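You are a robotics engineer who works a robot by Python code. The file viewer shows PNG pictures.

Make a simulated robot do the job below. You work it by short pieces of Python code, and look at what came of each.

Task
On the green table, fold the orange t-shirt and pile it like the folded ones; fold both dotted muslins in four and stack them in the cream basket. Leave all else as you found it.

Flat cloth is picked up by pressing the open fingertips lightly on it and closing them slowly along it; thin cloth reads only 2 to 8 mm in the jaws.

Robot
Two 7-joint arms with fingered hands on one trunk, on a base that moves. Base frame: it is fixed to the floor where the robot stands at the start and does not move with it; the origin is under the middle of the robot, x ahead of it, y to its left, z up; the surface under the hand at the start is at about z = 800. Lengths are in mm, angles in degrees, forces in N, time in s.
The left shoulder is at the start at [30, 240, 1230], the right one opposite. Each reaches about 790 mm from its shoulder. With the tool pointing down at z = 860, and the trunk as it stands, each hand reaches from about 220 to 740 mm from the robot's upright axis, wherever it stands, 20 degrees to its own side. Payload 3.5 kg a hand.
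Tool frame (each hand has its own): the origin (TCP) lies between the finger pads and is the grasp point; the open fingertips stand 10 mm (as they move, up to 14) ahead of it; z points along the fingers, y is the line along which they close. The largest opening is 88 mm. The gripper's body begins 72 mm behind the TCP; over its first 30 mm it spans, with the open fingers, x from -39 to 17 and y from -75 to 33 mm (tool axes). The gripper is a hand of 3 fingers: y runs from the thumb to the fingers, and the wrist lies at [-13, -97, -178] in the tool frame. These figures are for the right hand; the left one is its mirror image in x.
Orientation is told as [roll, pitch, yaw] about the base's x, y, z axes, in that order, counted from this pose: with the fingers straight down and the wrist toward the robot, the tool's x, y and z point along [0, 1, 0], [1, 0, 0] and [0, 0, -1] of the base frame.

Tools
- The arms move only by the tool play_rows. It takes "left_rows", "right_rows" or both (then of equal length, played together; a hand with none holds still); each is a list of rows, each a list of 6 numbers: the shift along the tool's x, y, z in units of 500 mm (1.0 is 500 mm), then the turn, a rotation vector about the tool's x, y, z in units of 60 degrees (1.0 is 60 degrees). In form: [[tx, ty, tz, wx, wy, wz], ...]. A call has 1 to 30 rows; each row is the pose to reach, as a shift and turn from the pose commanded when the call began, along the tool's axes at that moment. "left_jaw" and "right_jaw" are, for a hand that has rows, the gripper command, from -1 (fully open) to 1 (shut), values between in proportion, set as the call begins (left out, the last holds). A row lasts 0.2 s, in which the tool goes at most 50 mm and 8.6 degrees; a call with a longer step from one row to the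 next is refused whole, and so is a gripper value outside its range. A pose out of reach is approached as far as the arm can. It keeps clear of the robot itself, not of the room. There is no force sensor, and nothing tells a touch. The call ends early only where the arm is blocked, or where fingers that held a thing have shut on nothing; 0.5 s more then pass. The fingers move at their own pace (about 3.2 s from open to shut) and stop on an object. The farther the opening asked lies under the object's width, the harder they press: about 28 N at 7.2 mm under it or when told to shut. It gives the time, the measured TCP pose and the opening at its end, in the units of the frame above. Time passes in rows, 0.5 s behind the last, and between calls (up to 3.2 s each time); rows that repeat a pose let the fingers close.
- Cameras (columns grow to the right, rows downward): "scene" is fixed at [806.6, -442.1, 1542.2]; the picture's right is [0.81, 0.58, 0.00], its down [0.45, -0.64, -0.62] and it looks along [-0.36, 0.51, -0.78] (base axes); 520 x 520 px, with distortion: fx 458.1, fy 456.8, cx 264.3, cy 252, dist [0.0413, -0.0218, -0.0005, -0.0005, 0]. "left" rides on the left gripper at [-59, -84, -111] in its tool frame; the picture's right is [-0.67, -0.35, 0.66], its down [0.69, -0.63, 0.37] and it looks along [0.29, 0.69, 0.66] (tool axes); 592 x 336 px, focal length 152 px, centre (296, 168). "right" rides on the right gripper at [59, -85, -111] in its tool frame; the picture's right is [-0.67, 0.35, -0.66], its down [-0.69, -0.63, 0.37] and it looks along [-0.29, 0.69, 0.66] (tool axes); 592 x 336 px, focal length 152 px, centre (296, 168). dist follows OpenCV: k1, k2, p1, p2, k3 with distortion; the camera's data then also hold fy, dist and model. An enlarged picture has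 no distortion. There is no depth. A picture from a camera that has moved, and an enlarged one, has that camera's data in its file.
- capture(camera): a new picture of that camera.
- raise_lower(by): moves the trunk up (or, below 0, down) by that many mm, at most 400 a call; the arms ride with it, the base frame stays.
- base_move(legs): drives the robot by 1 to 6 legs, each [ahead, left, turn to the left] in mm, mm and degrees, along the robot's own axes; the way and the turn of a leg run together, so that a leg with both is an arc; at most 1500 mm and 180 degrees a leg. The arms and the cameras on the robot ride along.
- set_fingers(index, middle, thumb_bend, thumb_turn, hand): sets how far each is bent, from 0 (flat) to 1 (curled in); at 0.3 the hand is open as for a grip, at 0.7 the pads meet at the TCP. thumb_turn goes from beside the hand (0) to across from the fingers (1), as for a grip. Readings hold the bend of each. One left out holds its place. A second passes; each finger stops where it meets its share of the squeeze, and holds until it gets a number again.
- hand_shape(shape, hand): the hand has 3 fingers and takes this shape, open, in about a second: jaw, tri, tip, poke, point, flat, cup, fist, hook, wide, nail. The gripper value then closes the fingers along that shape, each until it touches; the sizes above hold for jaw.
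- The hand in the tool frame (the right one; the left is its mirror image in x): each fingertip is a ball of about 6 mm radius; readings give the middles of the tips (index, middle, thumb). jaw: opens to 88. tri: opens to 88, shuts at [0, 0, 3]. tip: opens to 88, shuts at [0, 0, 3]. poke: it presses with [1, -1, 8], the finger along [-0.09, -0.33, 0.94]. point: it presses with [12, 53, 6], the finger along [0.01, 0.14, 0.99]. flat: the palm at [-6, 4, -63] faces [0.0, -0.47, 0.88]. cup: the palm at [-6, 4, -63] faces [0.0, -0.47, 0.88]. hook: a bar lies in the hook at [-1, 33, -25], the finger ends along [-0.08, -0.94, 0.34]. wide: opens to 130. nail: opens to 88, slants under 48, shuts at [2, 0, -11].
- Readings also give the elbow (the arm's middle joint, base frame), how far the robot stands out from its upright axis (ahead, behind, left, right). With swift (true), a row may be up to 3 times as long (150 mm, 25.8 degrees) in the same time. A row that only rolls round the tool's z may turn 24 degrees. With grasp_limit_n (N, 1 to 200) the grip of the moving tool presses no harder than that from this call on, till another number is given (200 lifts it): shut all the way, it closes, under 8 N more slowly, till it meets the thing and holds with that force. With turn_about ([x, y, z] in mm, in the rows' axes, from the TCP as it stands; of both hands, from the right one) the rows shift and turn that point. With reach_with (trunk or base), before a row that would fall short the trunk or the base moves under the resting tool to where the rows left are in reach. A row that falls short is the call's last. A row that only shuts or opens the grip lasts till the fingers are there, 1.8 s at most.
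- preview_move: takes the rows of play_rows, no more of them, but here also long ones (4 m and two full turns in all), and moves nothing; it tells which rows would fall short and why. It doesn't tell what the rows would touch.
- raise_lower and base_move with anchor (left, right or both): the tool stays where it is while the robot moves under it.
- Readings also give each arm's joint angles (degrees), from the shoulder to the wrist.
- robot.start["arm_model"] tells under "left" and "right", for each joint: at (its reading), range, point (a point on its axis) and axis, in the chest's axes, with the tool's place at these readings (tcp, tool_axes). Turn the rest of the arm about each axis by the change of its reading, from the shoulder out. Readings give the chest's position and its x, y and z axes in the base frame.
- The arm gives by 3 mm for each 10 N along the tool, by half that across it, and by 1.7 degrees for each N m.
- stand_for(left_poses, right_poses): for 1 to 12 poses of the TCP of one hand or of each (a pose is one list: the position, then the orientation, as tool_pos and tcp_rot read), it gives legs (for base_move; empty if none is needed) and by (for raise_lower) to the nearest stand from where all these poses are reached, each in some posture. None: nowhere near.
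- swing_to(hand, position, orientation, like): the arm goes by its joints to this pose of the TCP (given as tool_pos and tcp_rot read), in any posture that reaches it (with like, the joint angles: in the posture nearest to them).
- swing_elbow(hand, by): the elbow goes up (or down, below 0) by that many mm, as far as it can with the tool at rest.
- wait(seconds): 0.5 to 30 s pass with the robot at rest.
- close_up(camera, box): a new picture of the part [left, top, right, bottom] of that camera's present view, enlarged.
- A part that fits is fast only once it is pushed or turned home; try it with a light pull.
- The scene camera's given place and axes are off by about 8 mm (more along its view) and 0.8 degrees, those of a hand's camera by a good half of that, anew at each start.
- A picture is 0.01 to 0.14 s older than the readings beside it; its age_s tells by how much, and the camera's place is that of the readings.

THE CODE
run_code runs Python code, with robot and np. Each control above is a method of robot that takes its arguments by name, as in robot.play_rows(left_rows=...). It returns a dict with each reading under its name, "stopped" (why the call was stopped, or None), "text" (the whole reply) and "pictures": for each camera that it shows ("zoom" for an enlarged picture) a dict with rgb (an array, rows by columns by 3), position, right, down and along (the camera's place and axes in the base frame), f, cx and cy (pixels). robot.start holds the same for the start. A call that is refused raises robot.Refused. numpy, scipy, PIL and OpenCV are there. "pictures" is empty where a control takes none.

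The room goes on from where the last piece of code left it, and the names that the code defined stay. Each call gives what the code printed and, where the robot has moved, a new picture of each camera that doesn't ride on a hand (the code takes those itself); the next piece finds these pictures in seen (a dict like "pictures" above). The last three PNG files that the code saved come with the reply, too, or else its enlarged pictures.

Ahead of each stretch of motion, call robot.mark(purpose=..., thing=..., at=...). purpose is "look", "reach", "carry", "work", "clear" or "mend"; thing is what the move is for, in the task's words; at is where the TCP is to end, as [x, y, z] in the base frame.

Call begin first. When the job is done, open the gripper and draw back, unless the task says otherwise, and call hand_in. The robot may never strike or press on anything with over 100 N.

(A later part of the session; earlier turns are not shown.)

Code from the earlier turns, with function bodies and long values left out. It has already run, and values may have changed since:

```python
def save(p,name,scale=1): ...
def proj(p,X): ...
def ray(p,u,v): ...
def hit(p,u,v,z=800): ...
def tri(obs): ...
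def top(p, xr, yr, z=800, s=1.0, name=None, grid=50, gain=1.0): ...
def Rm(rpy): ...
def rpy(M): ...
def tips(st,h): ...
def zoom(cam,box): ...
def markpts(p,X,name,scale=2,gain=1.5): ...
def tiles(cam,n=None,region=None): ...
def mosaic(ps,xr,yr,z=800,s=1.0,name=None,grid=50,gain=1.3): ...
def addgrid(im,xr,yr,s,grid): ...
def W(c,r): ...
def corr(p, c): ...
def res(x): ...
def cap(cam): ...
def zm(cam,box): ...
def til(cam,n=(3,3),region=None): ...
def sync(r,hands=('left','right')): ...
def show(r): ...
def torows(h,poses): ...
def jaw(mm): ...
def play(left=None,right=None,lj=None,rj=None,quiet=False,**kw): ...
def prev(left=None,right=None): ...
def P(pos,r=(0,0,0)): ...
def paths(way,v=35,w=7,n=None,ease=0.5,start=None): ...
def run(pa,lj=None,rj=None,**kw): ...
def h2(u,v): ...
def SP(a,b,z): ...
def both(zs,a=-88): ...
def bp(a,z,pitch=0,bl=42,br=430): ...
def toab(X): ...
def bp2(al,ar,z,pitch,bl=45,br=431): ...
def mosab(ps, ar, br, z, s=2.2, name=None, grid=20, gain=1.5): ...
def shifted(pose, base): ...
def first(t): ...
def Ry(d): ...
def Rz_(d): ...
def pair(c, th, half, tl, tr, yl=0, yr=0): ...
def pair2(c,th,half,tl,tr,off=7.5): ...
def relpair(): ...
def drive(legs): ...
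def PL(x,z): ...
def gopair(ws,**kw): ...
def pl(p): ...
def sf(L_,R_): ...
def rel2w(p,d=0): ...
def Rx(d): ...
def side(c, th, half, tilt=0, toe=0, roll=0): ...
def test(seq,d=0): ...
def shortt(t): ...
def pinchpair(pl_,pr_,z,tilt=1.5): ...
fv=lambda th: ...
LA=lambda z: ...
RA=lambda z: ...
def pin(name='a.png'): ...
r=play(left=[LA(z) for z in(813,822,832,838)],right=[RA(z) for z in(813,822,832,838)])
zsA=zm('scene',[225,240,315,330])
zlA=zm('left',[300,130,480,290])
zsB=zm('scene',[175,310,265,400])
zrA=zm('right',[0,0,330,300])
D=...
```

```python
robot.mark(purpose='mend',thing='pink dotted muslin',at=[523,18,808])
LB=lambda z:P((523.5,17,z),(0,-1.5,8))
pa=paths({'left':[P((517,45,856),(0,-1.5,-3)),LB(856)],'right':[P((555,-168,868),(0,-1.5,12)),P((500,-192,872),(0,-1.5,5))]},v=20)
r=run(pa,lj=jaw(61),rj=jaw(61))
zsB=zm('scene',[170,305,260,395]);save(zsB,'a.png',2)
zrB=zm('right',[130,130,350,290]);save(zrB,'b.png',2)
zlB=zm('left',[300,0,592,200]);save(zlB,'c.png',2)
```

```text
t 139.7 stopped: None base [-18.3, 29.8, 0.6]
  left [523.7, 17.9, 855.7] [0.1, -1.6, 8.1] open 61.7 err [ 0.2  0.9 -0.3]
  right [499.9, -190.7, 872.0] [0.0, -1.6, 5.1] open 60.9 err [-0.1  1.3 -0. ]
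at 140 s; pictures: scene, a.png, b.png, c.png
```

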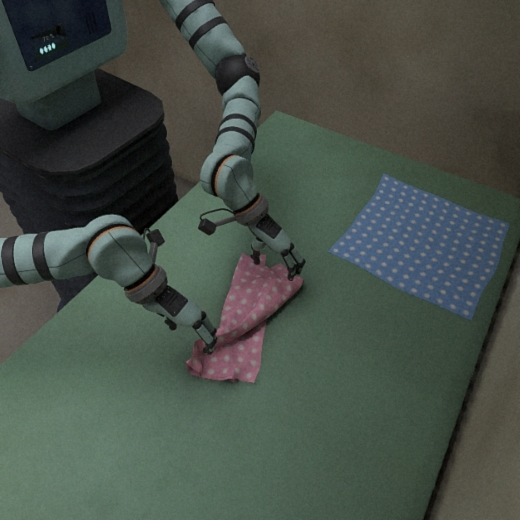

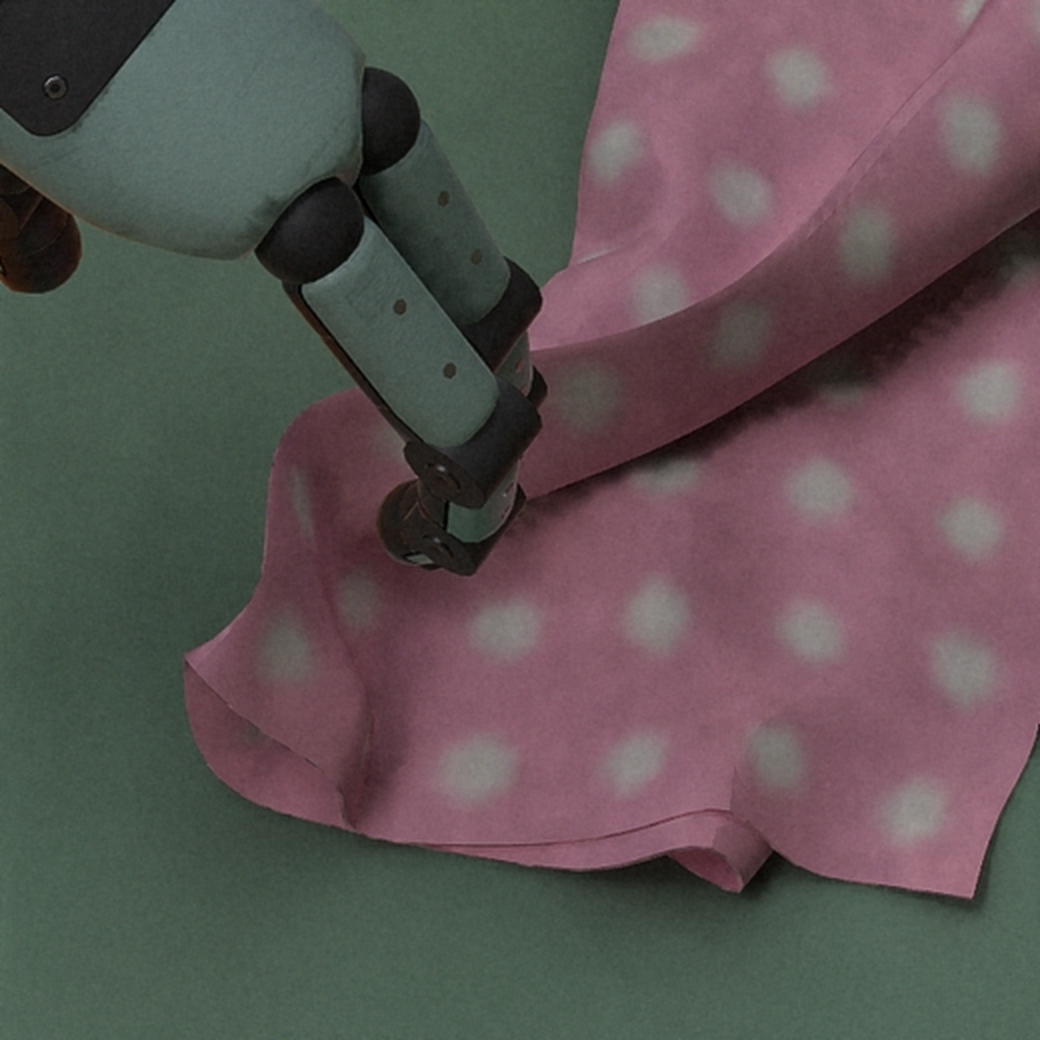

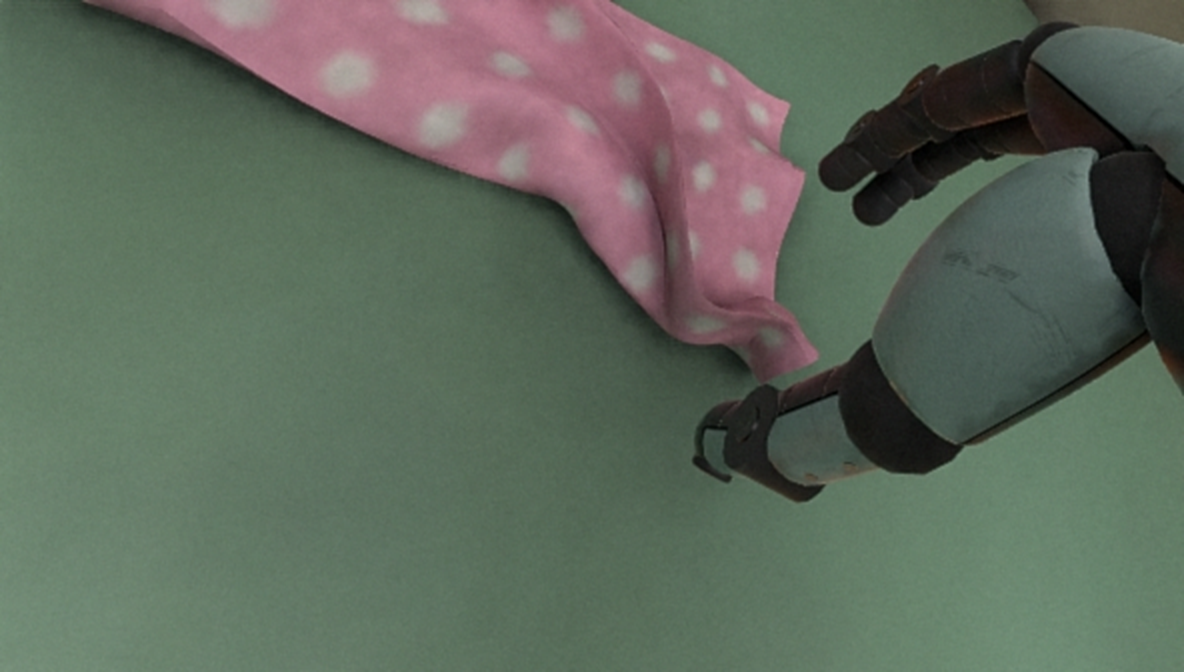

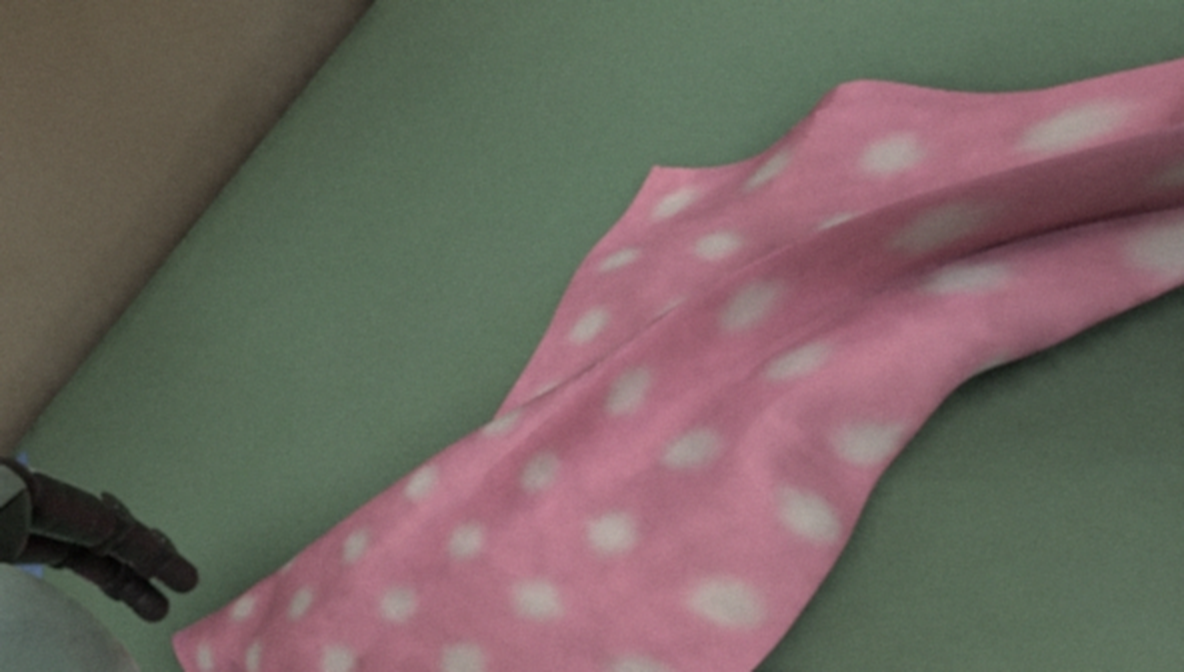

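```python
for n,a,b in [('apex edge',(186,657),(817,355)),('r9c1',(478,770),(747,265)),('r10c1',(636,762),(752,199)),('r9c2',(505,628),(692,243)),('r10c2',(657,615),(703,176)),('r7c2',(300,497),(705,325)),('Cc',(975,897),(790,103)),('r12c1',(915,812),(757,113))]:
    X,e=tri([(zsB,*h2(*a)),(zrB,*h2(*b))]);print(n,X,np.round(e,1))
for p in[(765,380),(683,340),(640,273),(565,205)]: print([hit(zrB,*h2(*p),z)[:2] for z in(803,815,825)])
for p in[(285,652),(300,410),(355,600),(350,825)]: print([hit(zsB,*h2(*p),z)[:2] for z in(803,815,825,835)])
```

```text
apex edge [ 511.08 -220.58  838.52] [0.9 0.9]
r9c1 [ 542.81 -198.71  802.82] [0. 0.]
r10c1 [ 562.26 -184.75  806.03] [0.2 0.2]
r9c2 [ 531.84 -178.66  803.95] [0.2 0.2]
r10c2 [ 550.75 -165.39  808.69] [0. 0.]
r7c2 [ 501.17 -189.73  827.03] [1.6 1.6]
Cc [ 615.37 -171.9   804.97] [0.1 0.1]
r12c1 [ 599.39 -165.16  801.7 ] [0.2 0.2]
[array([ 515.95, -226.7 ]), array([ 508.65, -220.88]), array([ 502.57, -216.03])]
[array([ 505.81, -195.92]), array([ 499.2 , -192.22]), array([ 493.7 , -189.13])]
[array([ 511.6 , -172.32]), array([ 504.59, -170.23]), array([ 498.76, -168.49])]
[array([ 510.13, -142.45]), array([ 503.23, -142.42]), array([ 497.48, -142.38])]
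[array([ 506.98, -201.14]), array([ 511.9 , -204.94]), array([ 515.99, -208.1 ]), array([ 520.08, -211.26])]
[array([ 481.74, -168.62]), array([ 487.06, -172.95]), array([ 491.5 , -176.55]), array([ 495.93, -180.15])]
[array([ 509.93, -188.35]), array([ 514.79, -192.36]), array([ 518.85, -195.69]), array([ 522.9 , -199.03])]
[array([ 533.14, -216.58]), array([ 537.63, -220.12]), array([ 541.37, -223.08]), array([ 545.11, -226.03])]
at 140 s; pictures: none, as the robot has not moved
```

```python
RB=lambda z:P((514,-201,z),(0,0,18))
pa={'left':[LB(z) for z in(846,834,822,813,809,807)],'right':[P((505,-196,860),(0,-1,10)),P((511,-199,846),(0,0,15))]+[RB(z) for z in(833,823,818,817)]}
r=run(pa)
pin('b.png')
r=play(left=[LB(807)]*10,right=[RB(817)]*10,lj=1,rj=1,grasp_limit_n=18)
print(r['left_fingertips'],r['right_fingertips'])
pin()
save(zm('scene',[170,230,330,390]),'c.png',2)
```

```text
t 141.7 stopped: None base [-18.3, 29.8, 0.6]
  left [523.7, 17.5, 810.8] [0.0, -1.0, 8.0] open 60.9 err [0.2 0.5 3.8]
  right [513.9, -199.3, 817.2] [-0.1, 0.0, 18.2] open 60.9 err [-0.1  1.7  0.2]
t 146.4 stopped: None base [-18.3, 29.8, 0.6]
  left [523.0, 17.3, 810.7] [0.0, -1.4, 7.9] open 0.2 err [-0.5  0.3  3.7]
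  right [513.7, -199.3, 817.6] [-0.1, 0.0, 18.1] open 0.0 err [-0.3  1.7  0.6]
[[-5.3, -3.4, 1.6], [10.1, -3.1, 1.4], [-1.1, -15.0, 1.9]] [[6.3, 2.2, 2.9], [-11.1, 0.7, 3.8], [-1.9, -8.5, 2.8]]
at 146 s; pictures: scene, b.png, a.png, c.png
```

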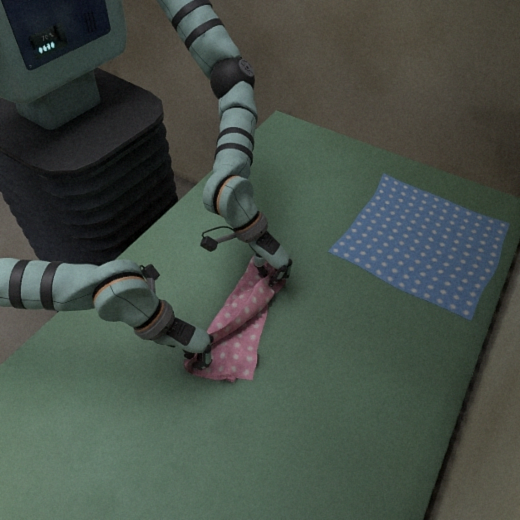

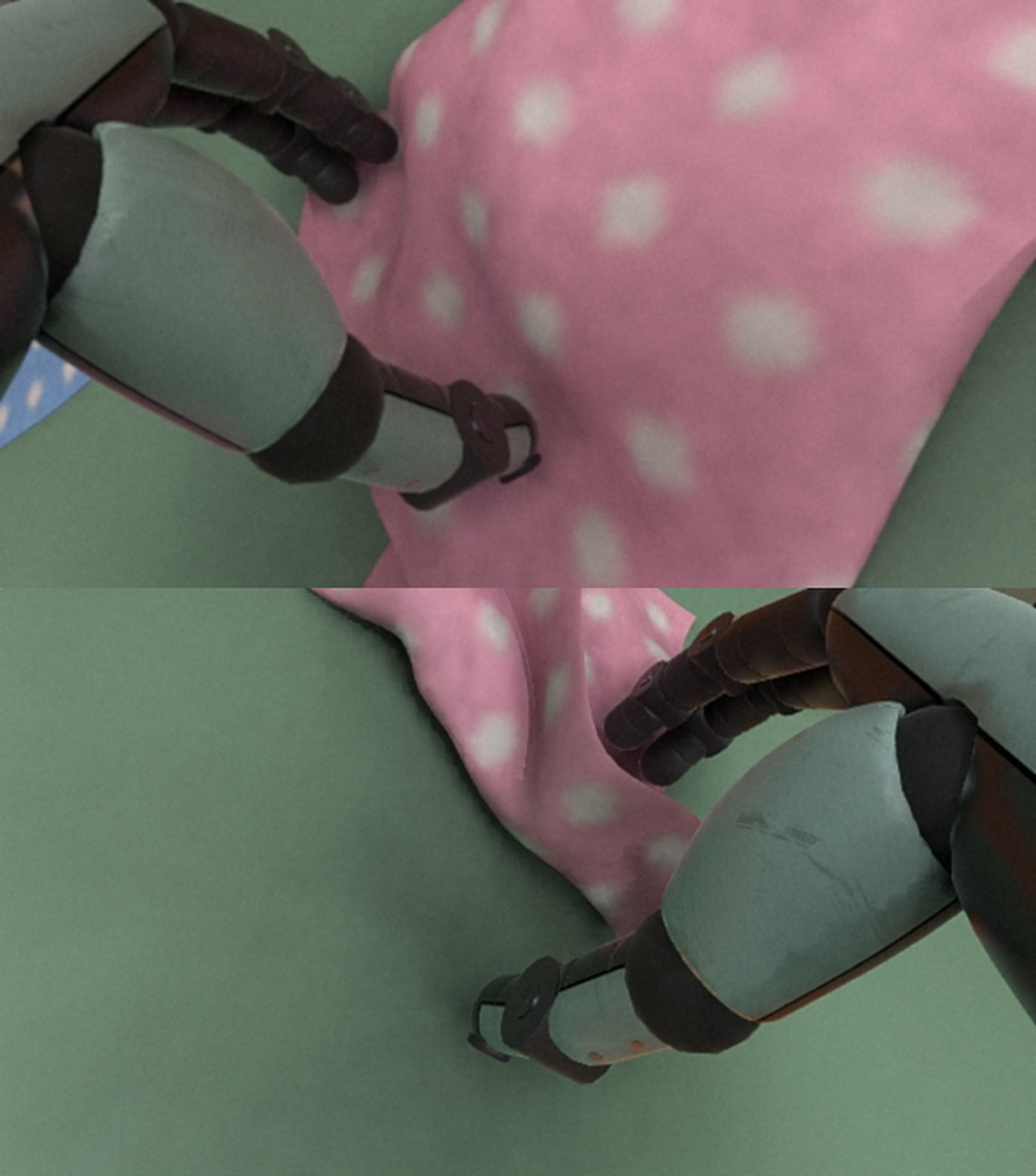

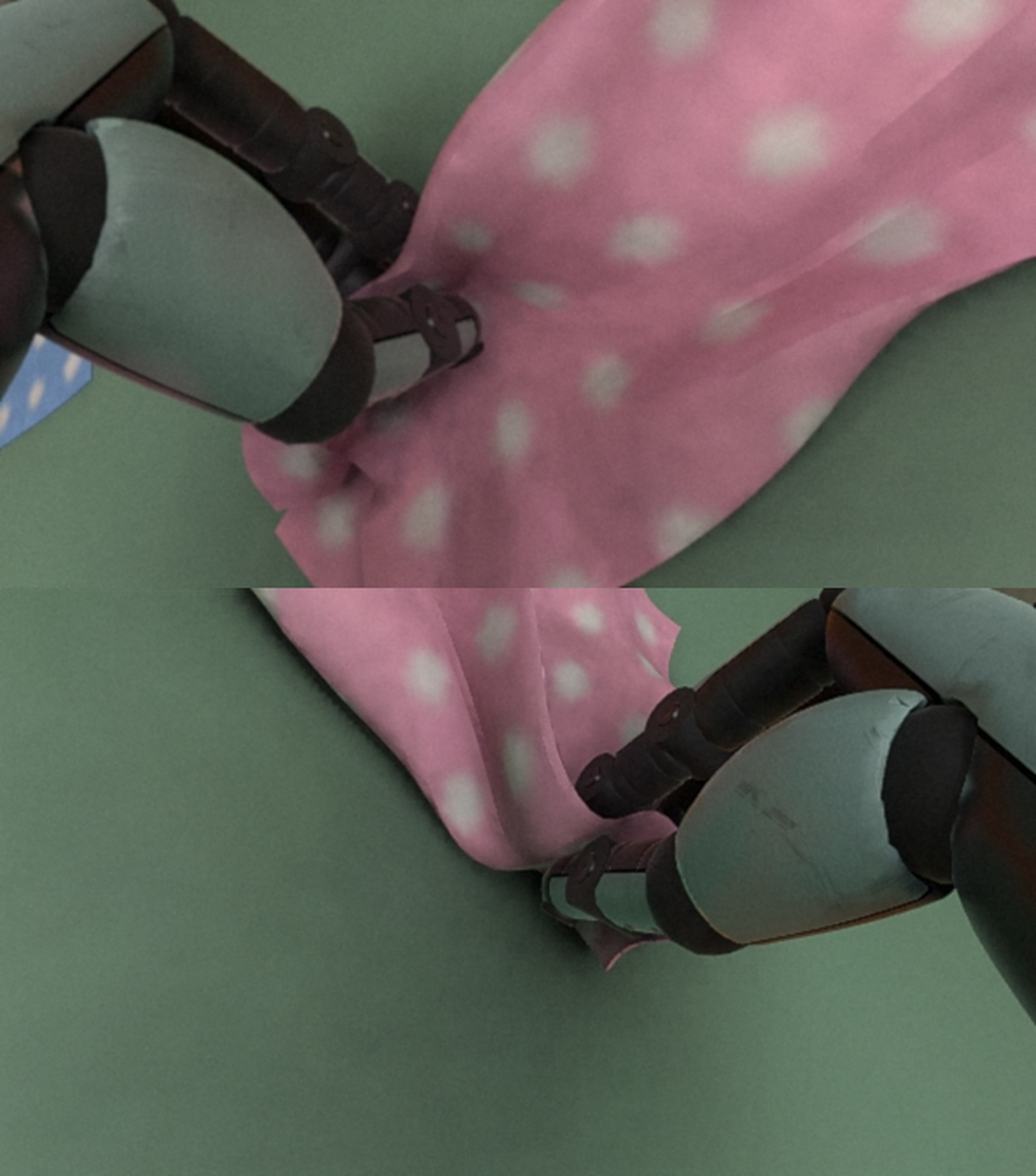

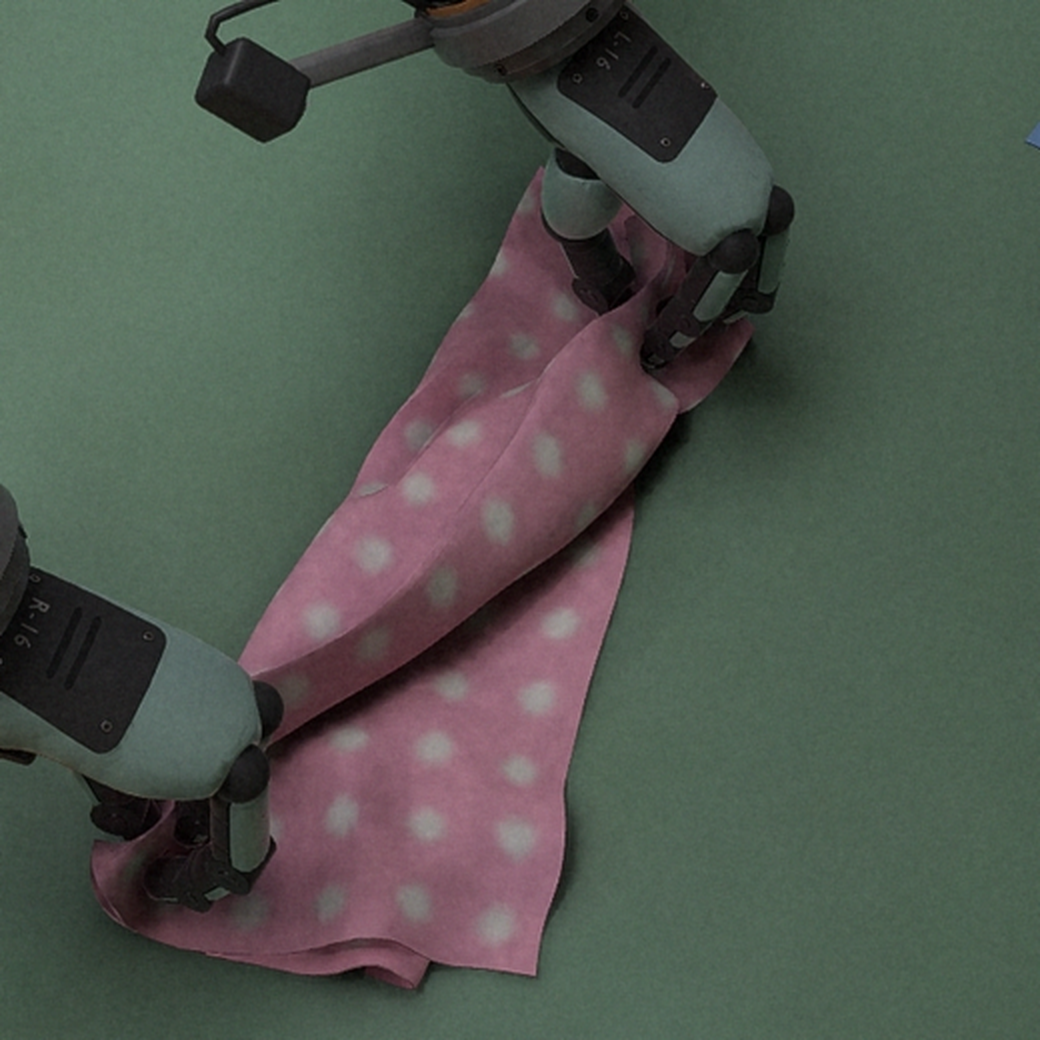

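```python
w=[(P((523,18,828),(0,-1.5,8)),P((516,-202,835),(0,0,16))),side((525,-90,900),6,116,1.5),side((532,-75,965),9,118,2)]
r=run(gopair(w,v=16))
print(r['left_fingertips'],r['right_fingertips'])
La=cap('left');Ra=cap('right');save(La,'a.png',2);save(Ra,'b.png',2)
za=zm('scene',[170,170,380,380]);save(za,'c.png',2)
```

```text
t 149.2 stopped: None base [-18.3, 29.8, 0.6]
  left [514.2, 42.3, 965.6] [0.0, -1.8, 9.0] open 0.0 err [0.66 0.75 0.6 ]
  right [551.2, -189.6, 965.7] [0.0, -2.0, 8.9] open 0.0 err [0.74 1.95 0.7 ]
[[-5.4, -2.8, 1.4], [10.4, -2.6, 2.6], [-1.4, -14.4, 2.7]] [[5.7, 1.0, 2.6], [-11.1, 0.7, 3.8], [-1.9, -8.5, 2.8]]
at 150 s; pictures: scene, a.png, b.png, c.png
```

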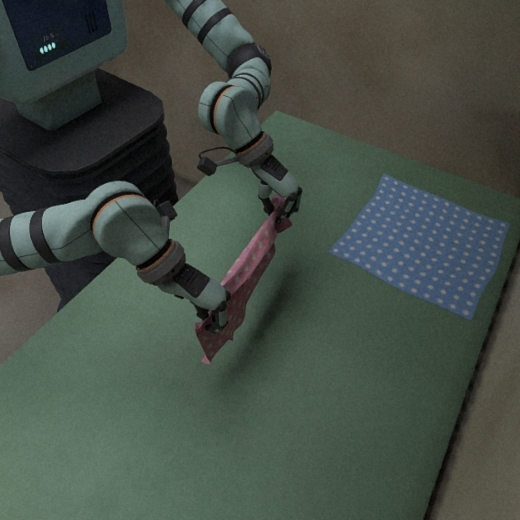

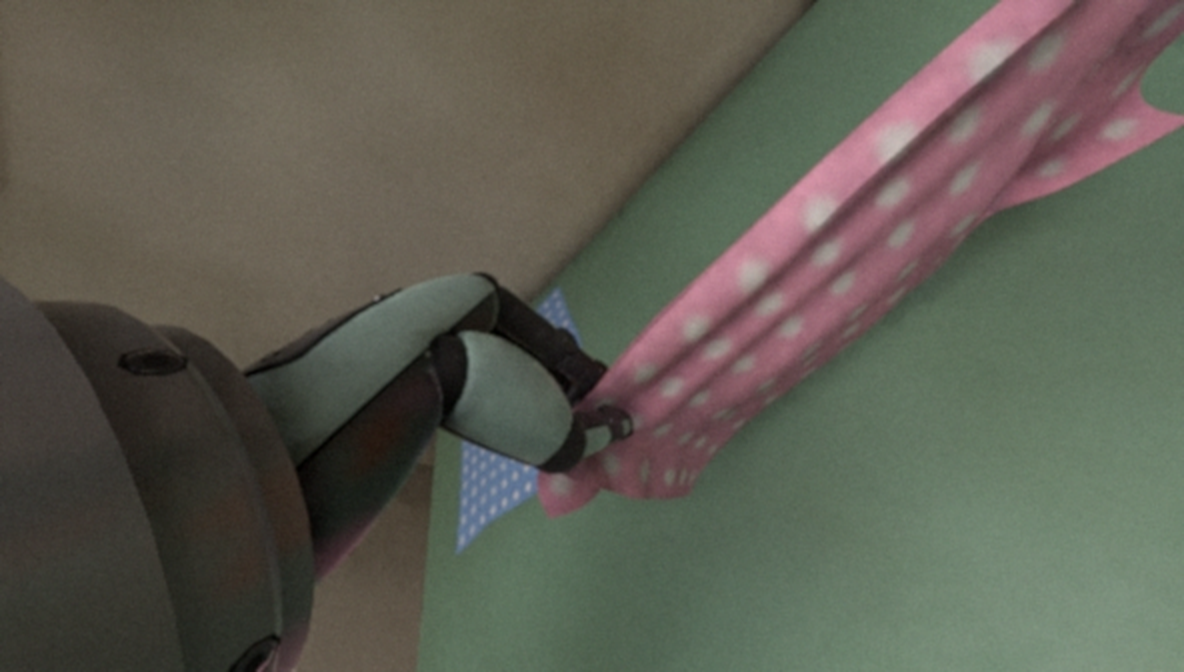

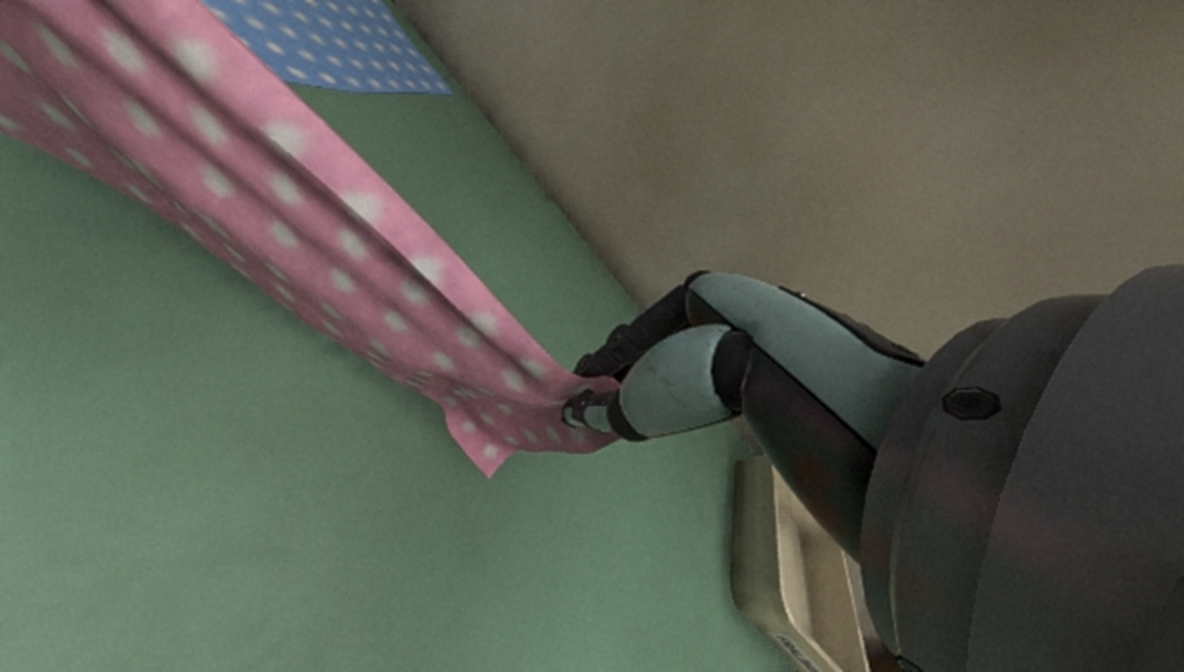

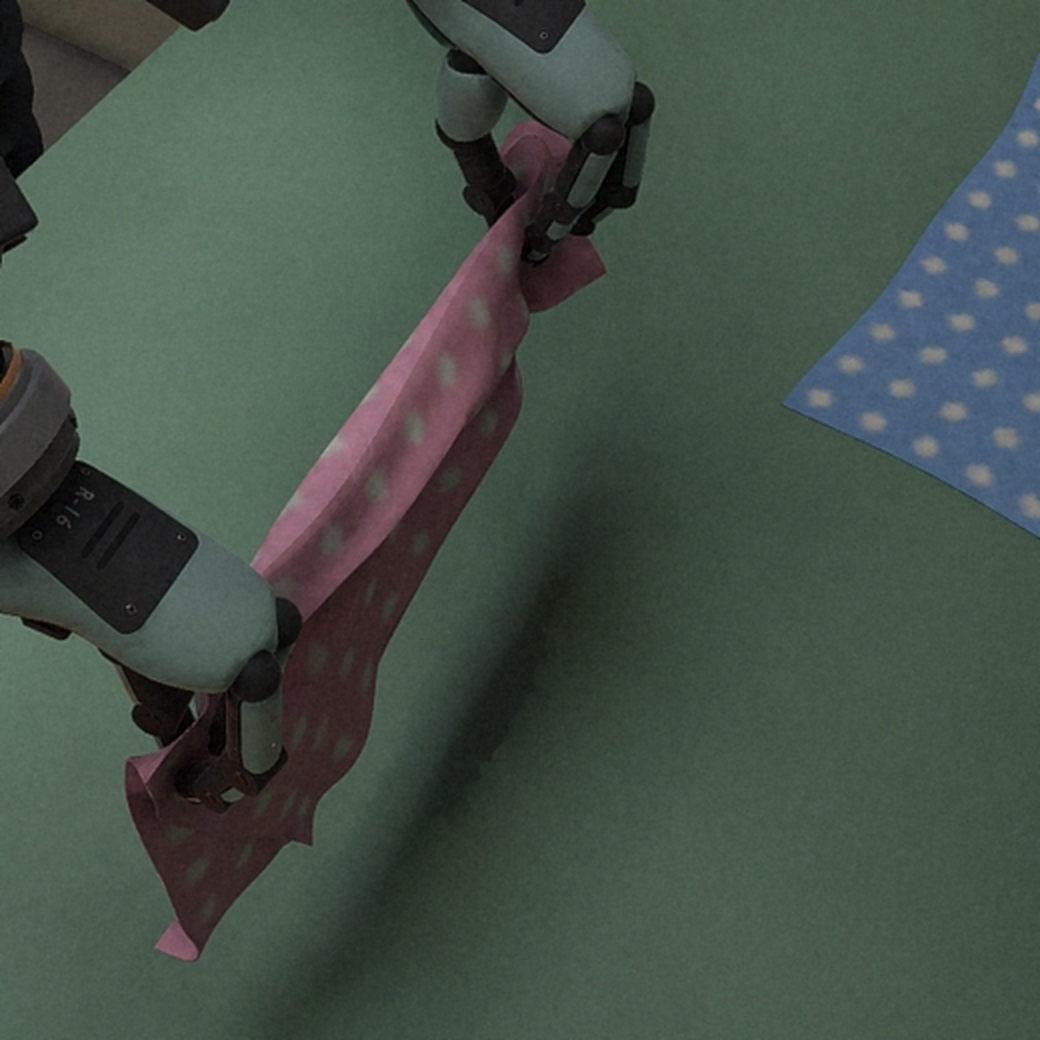

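```python
save(zm('scene',[255,180,315,255]),'a.png',2)
save(zm('left',[250,170,370,275]),'b.png',2)
save(zm('right',[0,0,130,100]),'c.png',2)
```

```text
at 150 s; pictures: a.png, b.png, c.png
```

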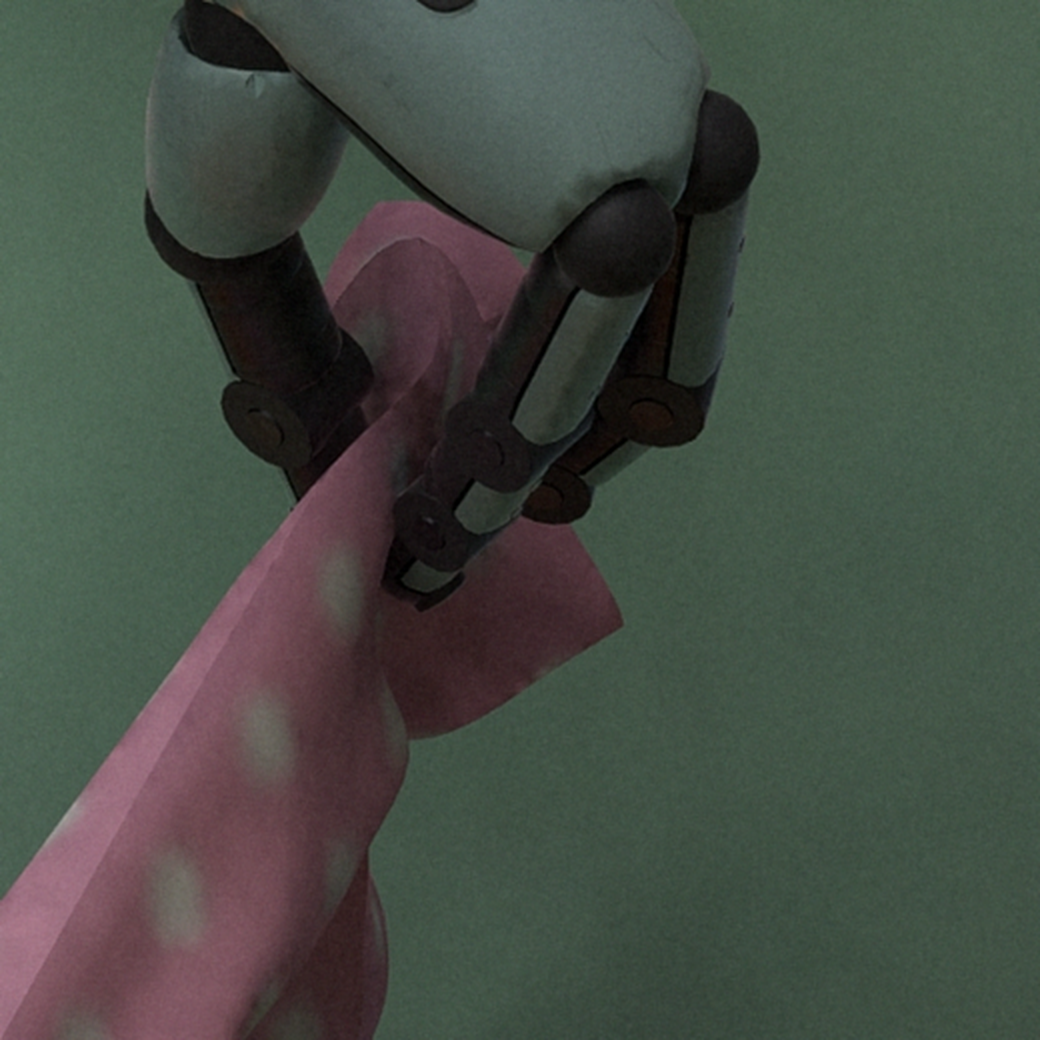

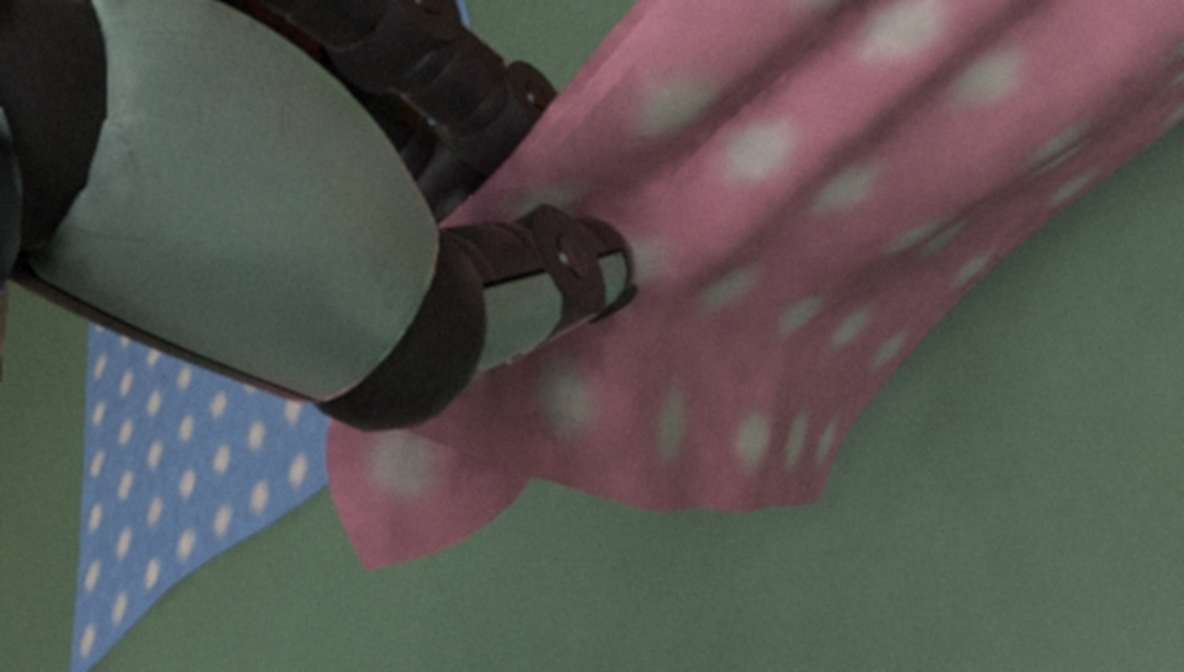

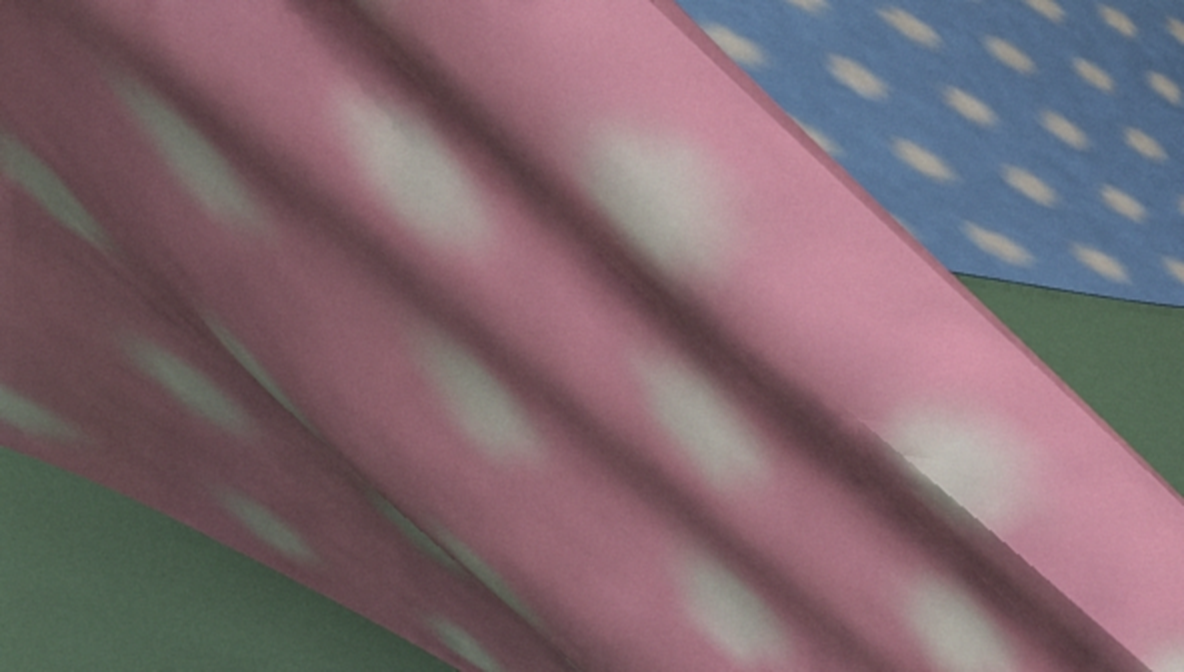

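```python
c1=np.array([532,-75,0.])
w=[side(c1+d*fv(9)+[0,0,z],9,117,t) for d,z,t in[(2,925,2),(-25,905,3),(-80,862,4),(-125,828,5),(-150,817,5)]]
r=run(gopair(w,v=16))
lp=w[-1][0]
r=play(left=[lp]*4+[(lp[0]+[0,0,dz],lp[1]) for dz in(3,12,26,40)],lj=jaw(40))
zs1=zm('scene',[190,215,290,315]);save(zs1,'a.png',2)
zl1=zm('left',[270,110,520,320]);save(zl1,'b.png',2)
save(zm('scene',[120,200,300,380]),'c.png',2)
```

```text
t 154.2 stopped: None base [-18.3, 29.8, 0.6]
  left [366.0, 17.6, 818.0] [0.2, -4.9, 9.1] open 0.0 err [0.46 0.51 1.  ]
  right [402.6, -212.1, 817.7] [0.2, -4.9, 9.0] open 0.0 err [0.45 1.92 0.7 ]
t 157.1 stopped: None base [-18.3, 29.8, 0.6]
  left [365.5, 17.9, 857.2] [0.2, -4.8, 9.1] open 39.9 err [-0.04  0.81  0.2 ]
  right [403.1, -212.1, 817.5] [0.2, -4.9, 9.1] open 0.0 err [0.95 1.92 0.5 ]
at 157 s; pictures: scene, a.png, b.png, c.png
```

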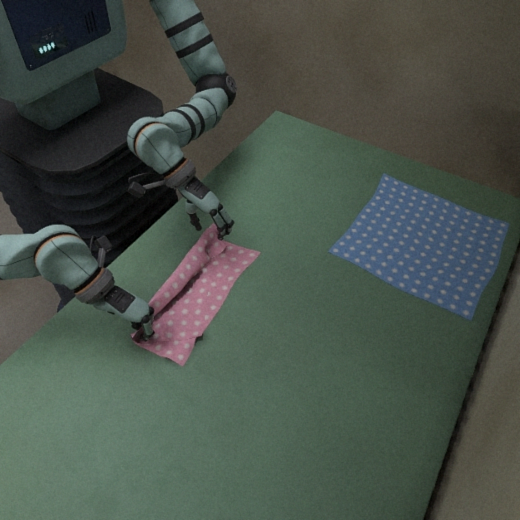

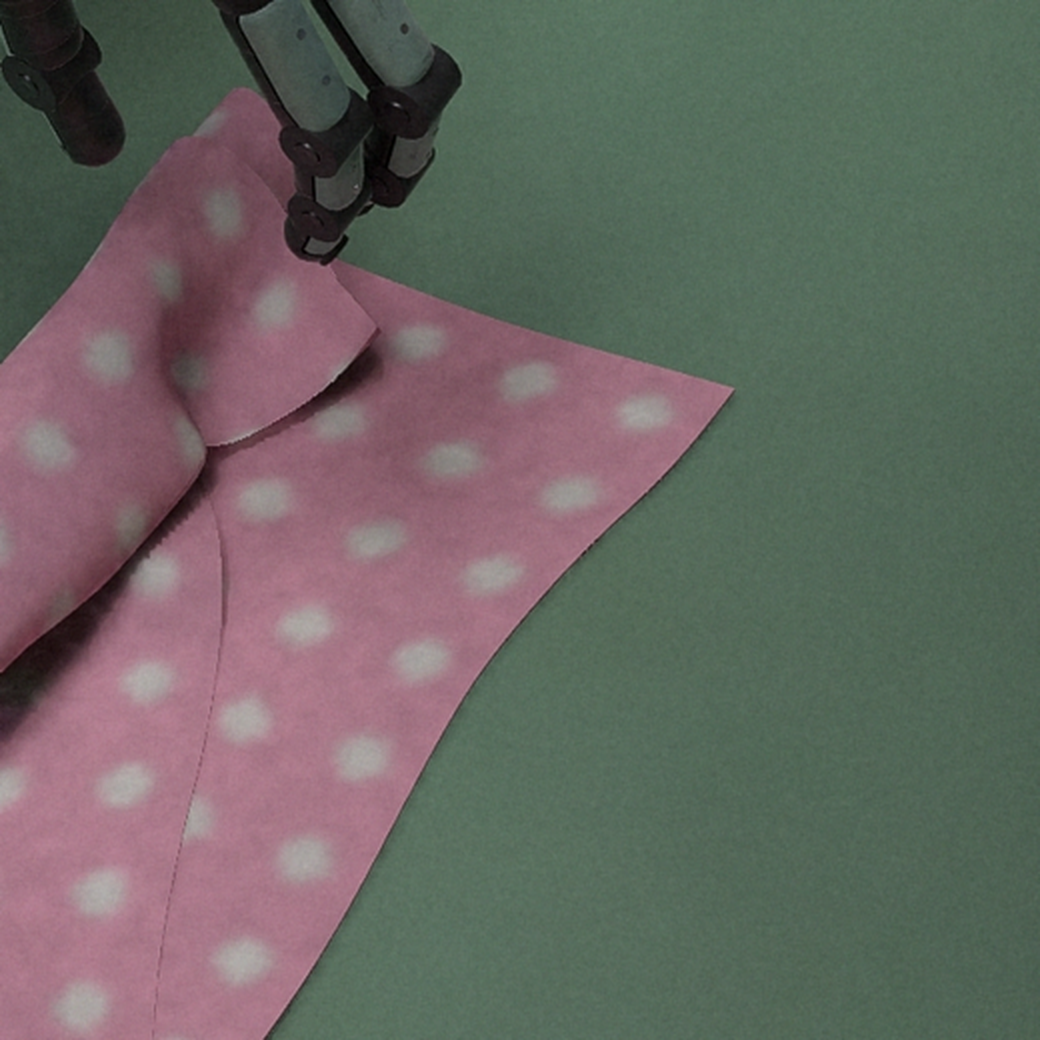

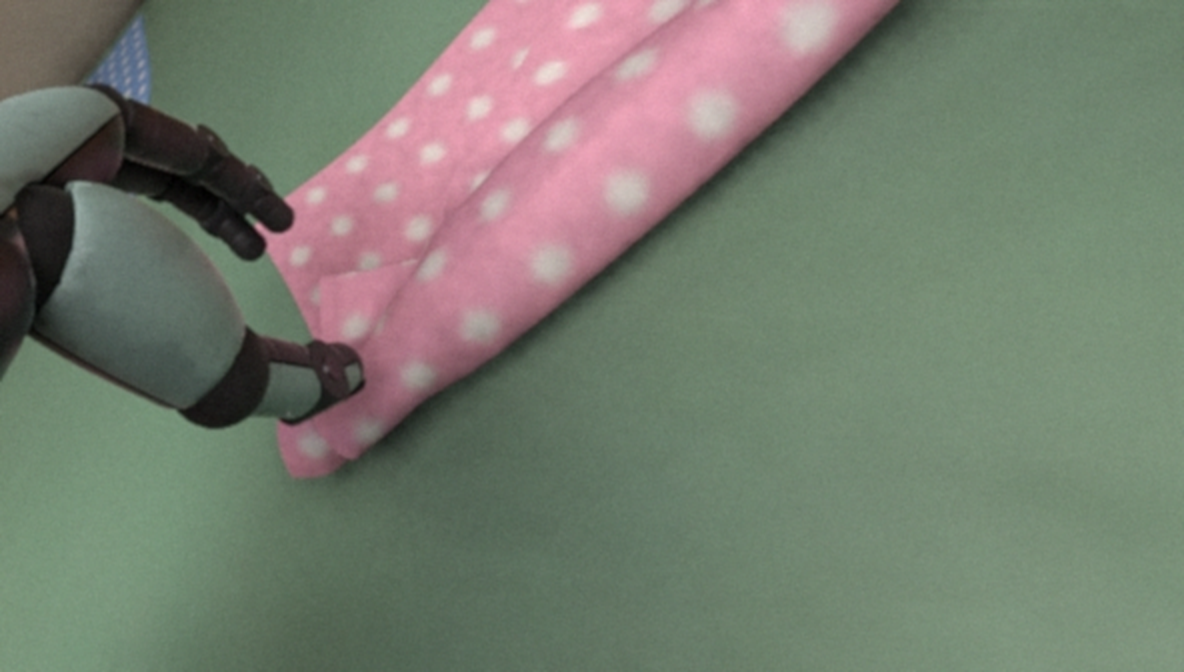

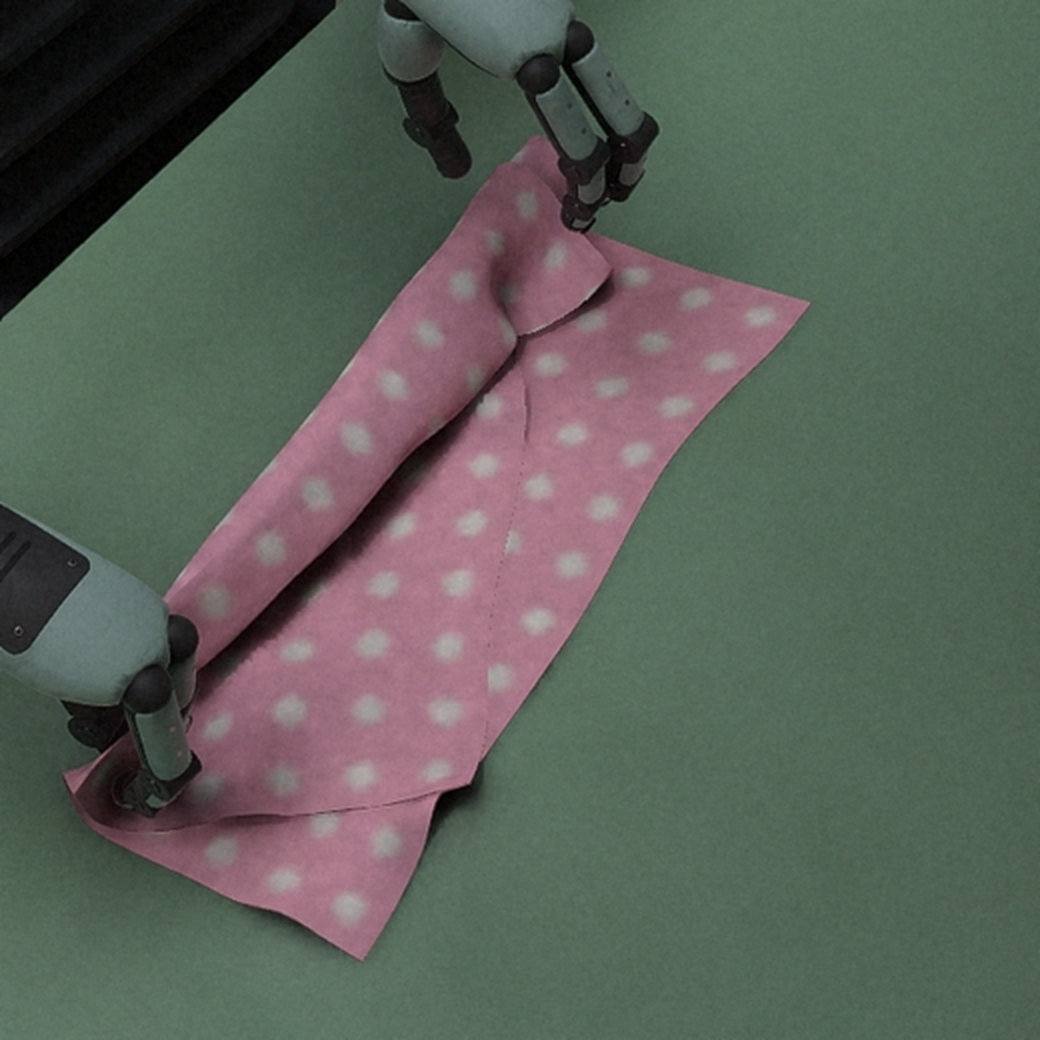

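```python
for n,a,b in [('A prot',(243,90),(290,478)),('A dot',(210,125),(313,443)),('outer apex',(190,138),(352,458)),('foldA',(380,328),(321,277)),('r8',(274,303),(355,326)),('c2r7',(165,280),(418,374)),('c3r7',(108,356),(480,326))]:
    X,e=tri([(zs1,*h2(*a)),(zl1,*h2(*b))]);print(n,X,np.round(e,1))
zs2=zm('scene',[198,215,243,260]);save(zs2,'a.png',2)
zl2=zm('left',[290,200,390,275]);save(zl2,'b.png',2)
T=til('scene',(2,2),[120,200,300,380])
mosaic(T,(310,530),(-290,110),z=802,s=3.2,grid=20,name='c.png',gain=1.5);
```

```text
A prot [330.54  64.36 817.34] [0.1 0.1]
A dot [335.15  48.45 822.78] [0.5 0.5]
outer apex [329.52  45.03 814.18] [3.8 3.8]
foldA [392.79  31.91 814.16] [0.2 0.2]
r8 [369.07  26.7  810.36] [0.3 0.3]
c2r7 [345.85  15.86 807.73] [3.9 3.9]
c3r7 [350.05  -8.74 809.41] [5.2 5.2]
at 157 s; pictures: a.png, b.png, c.png
```

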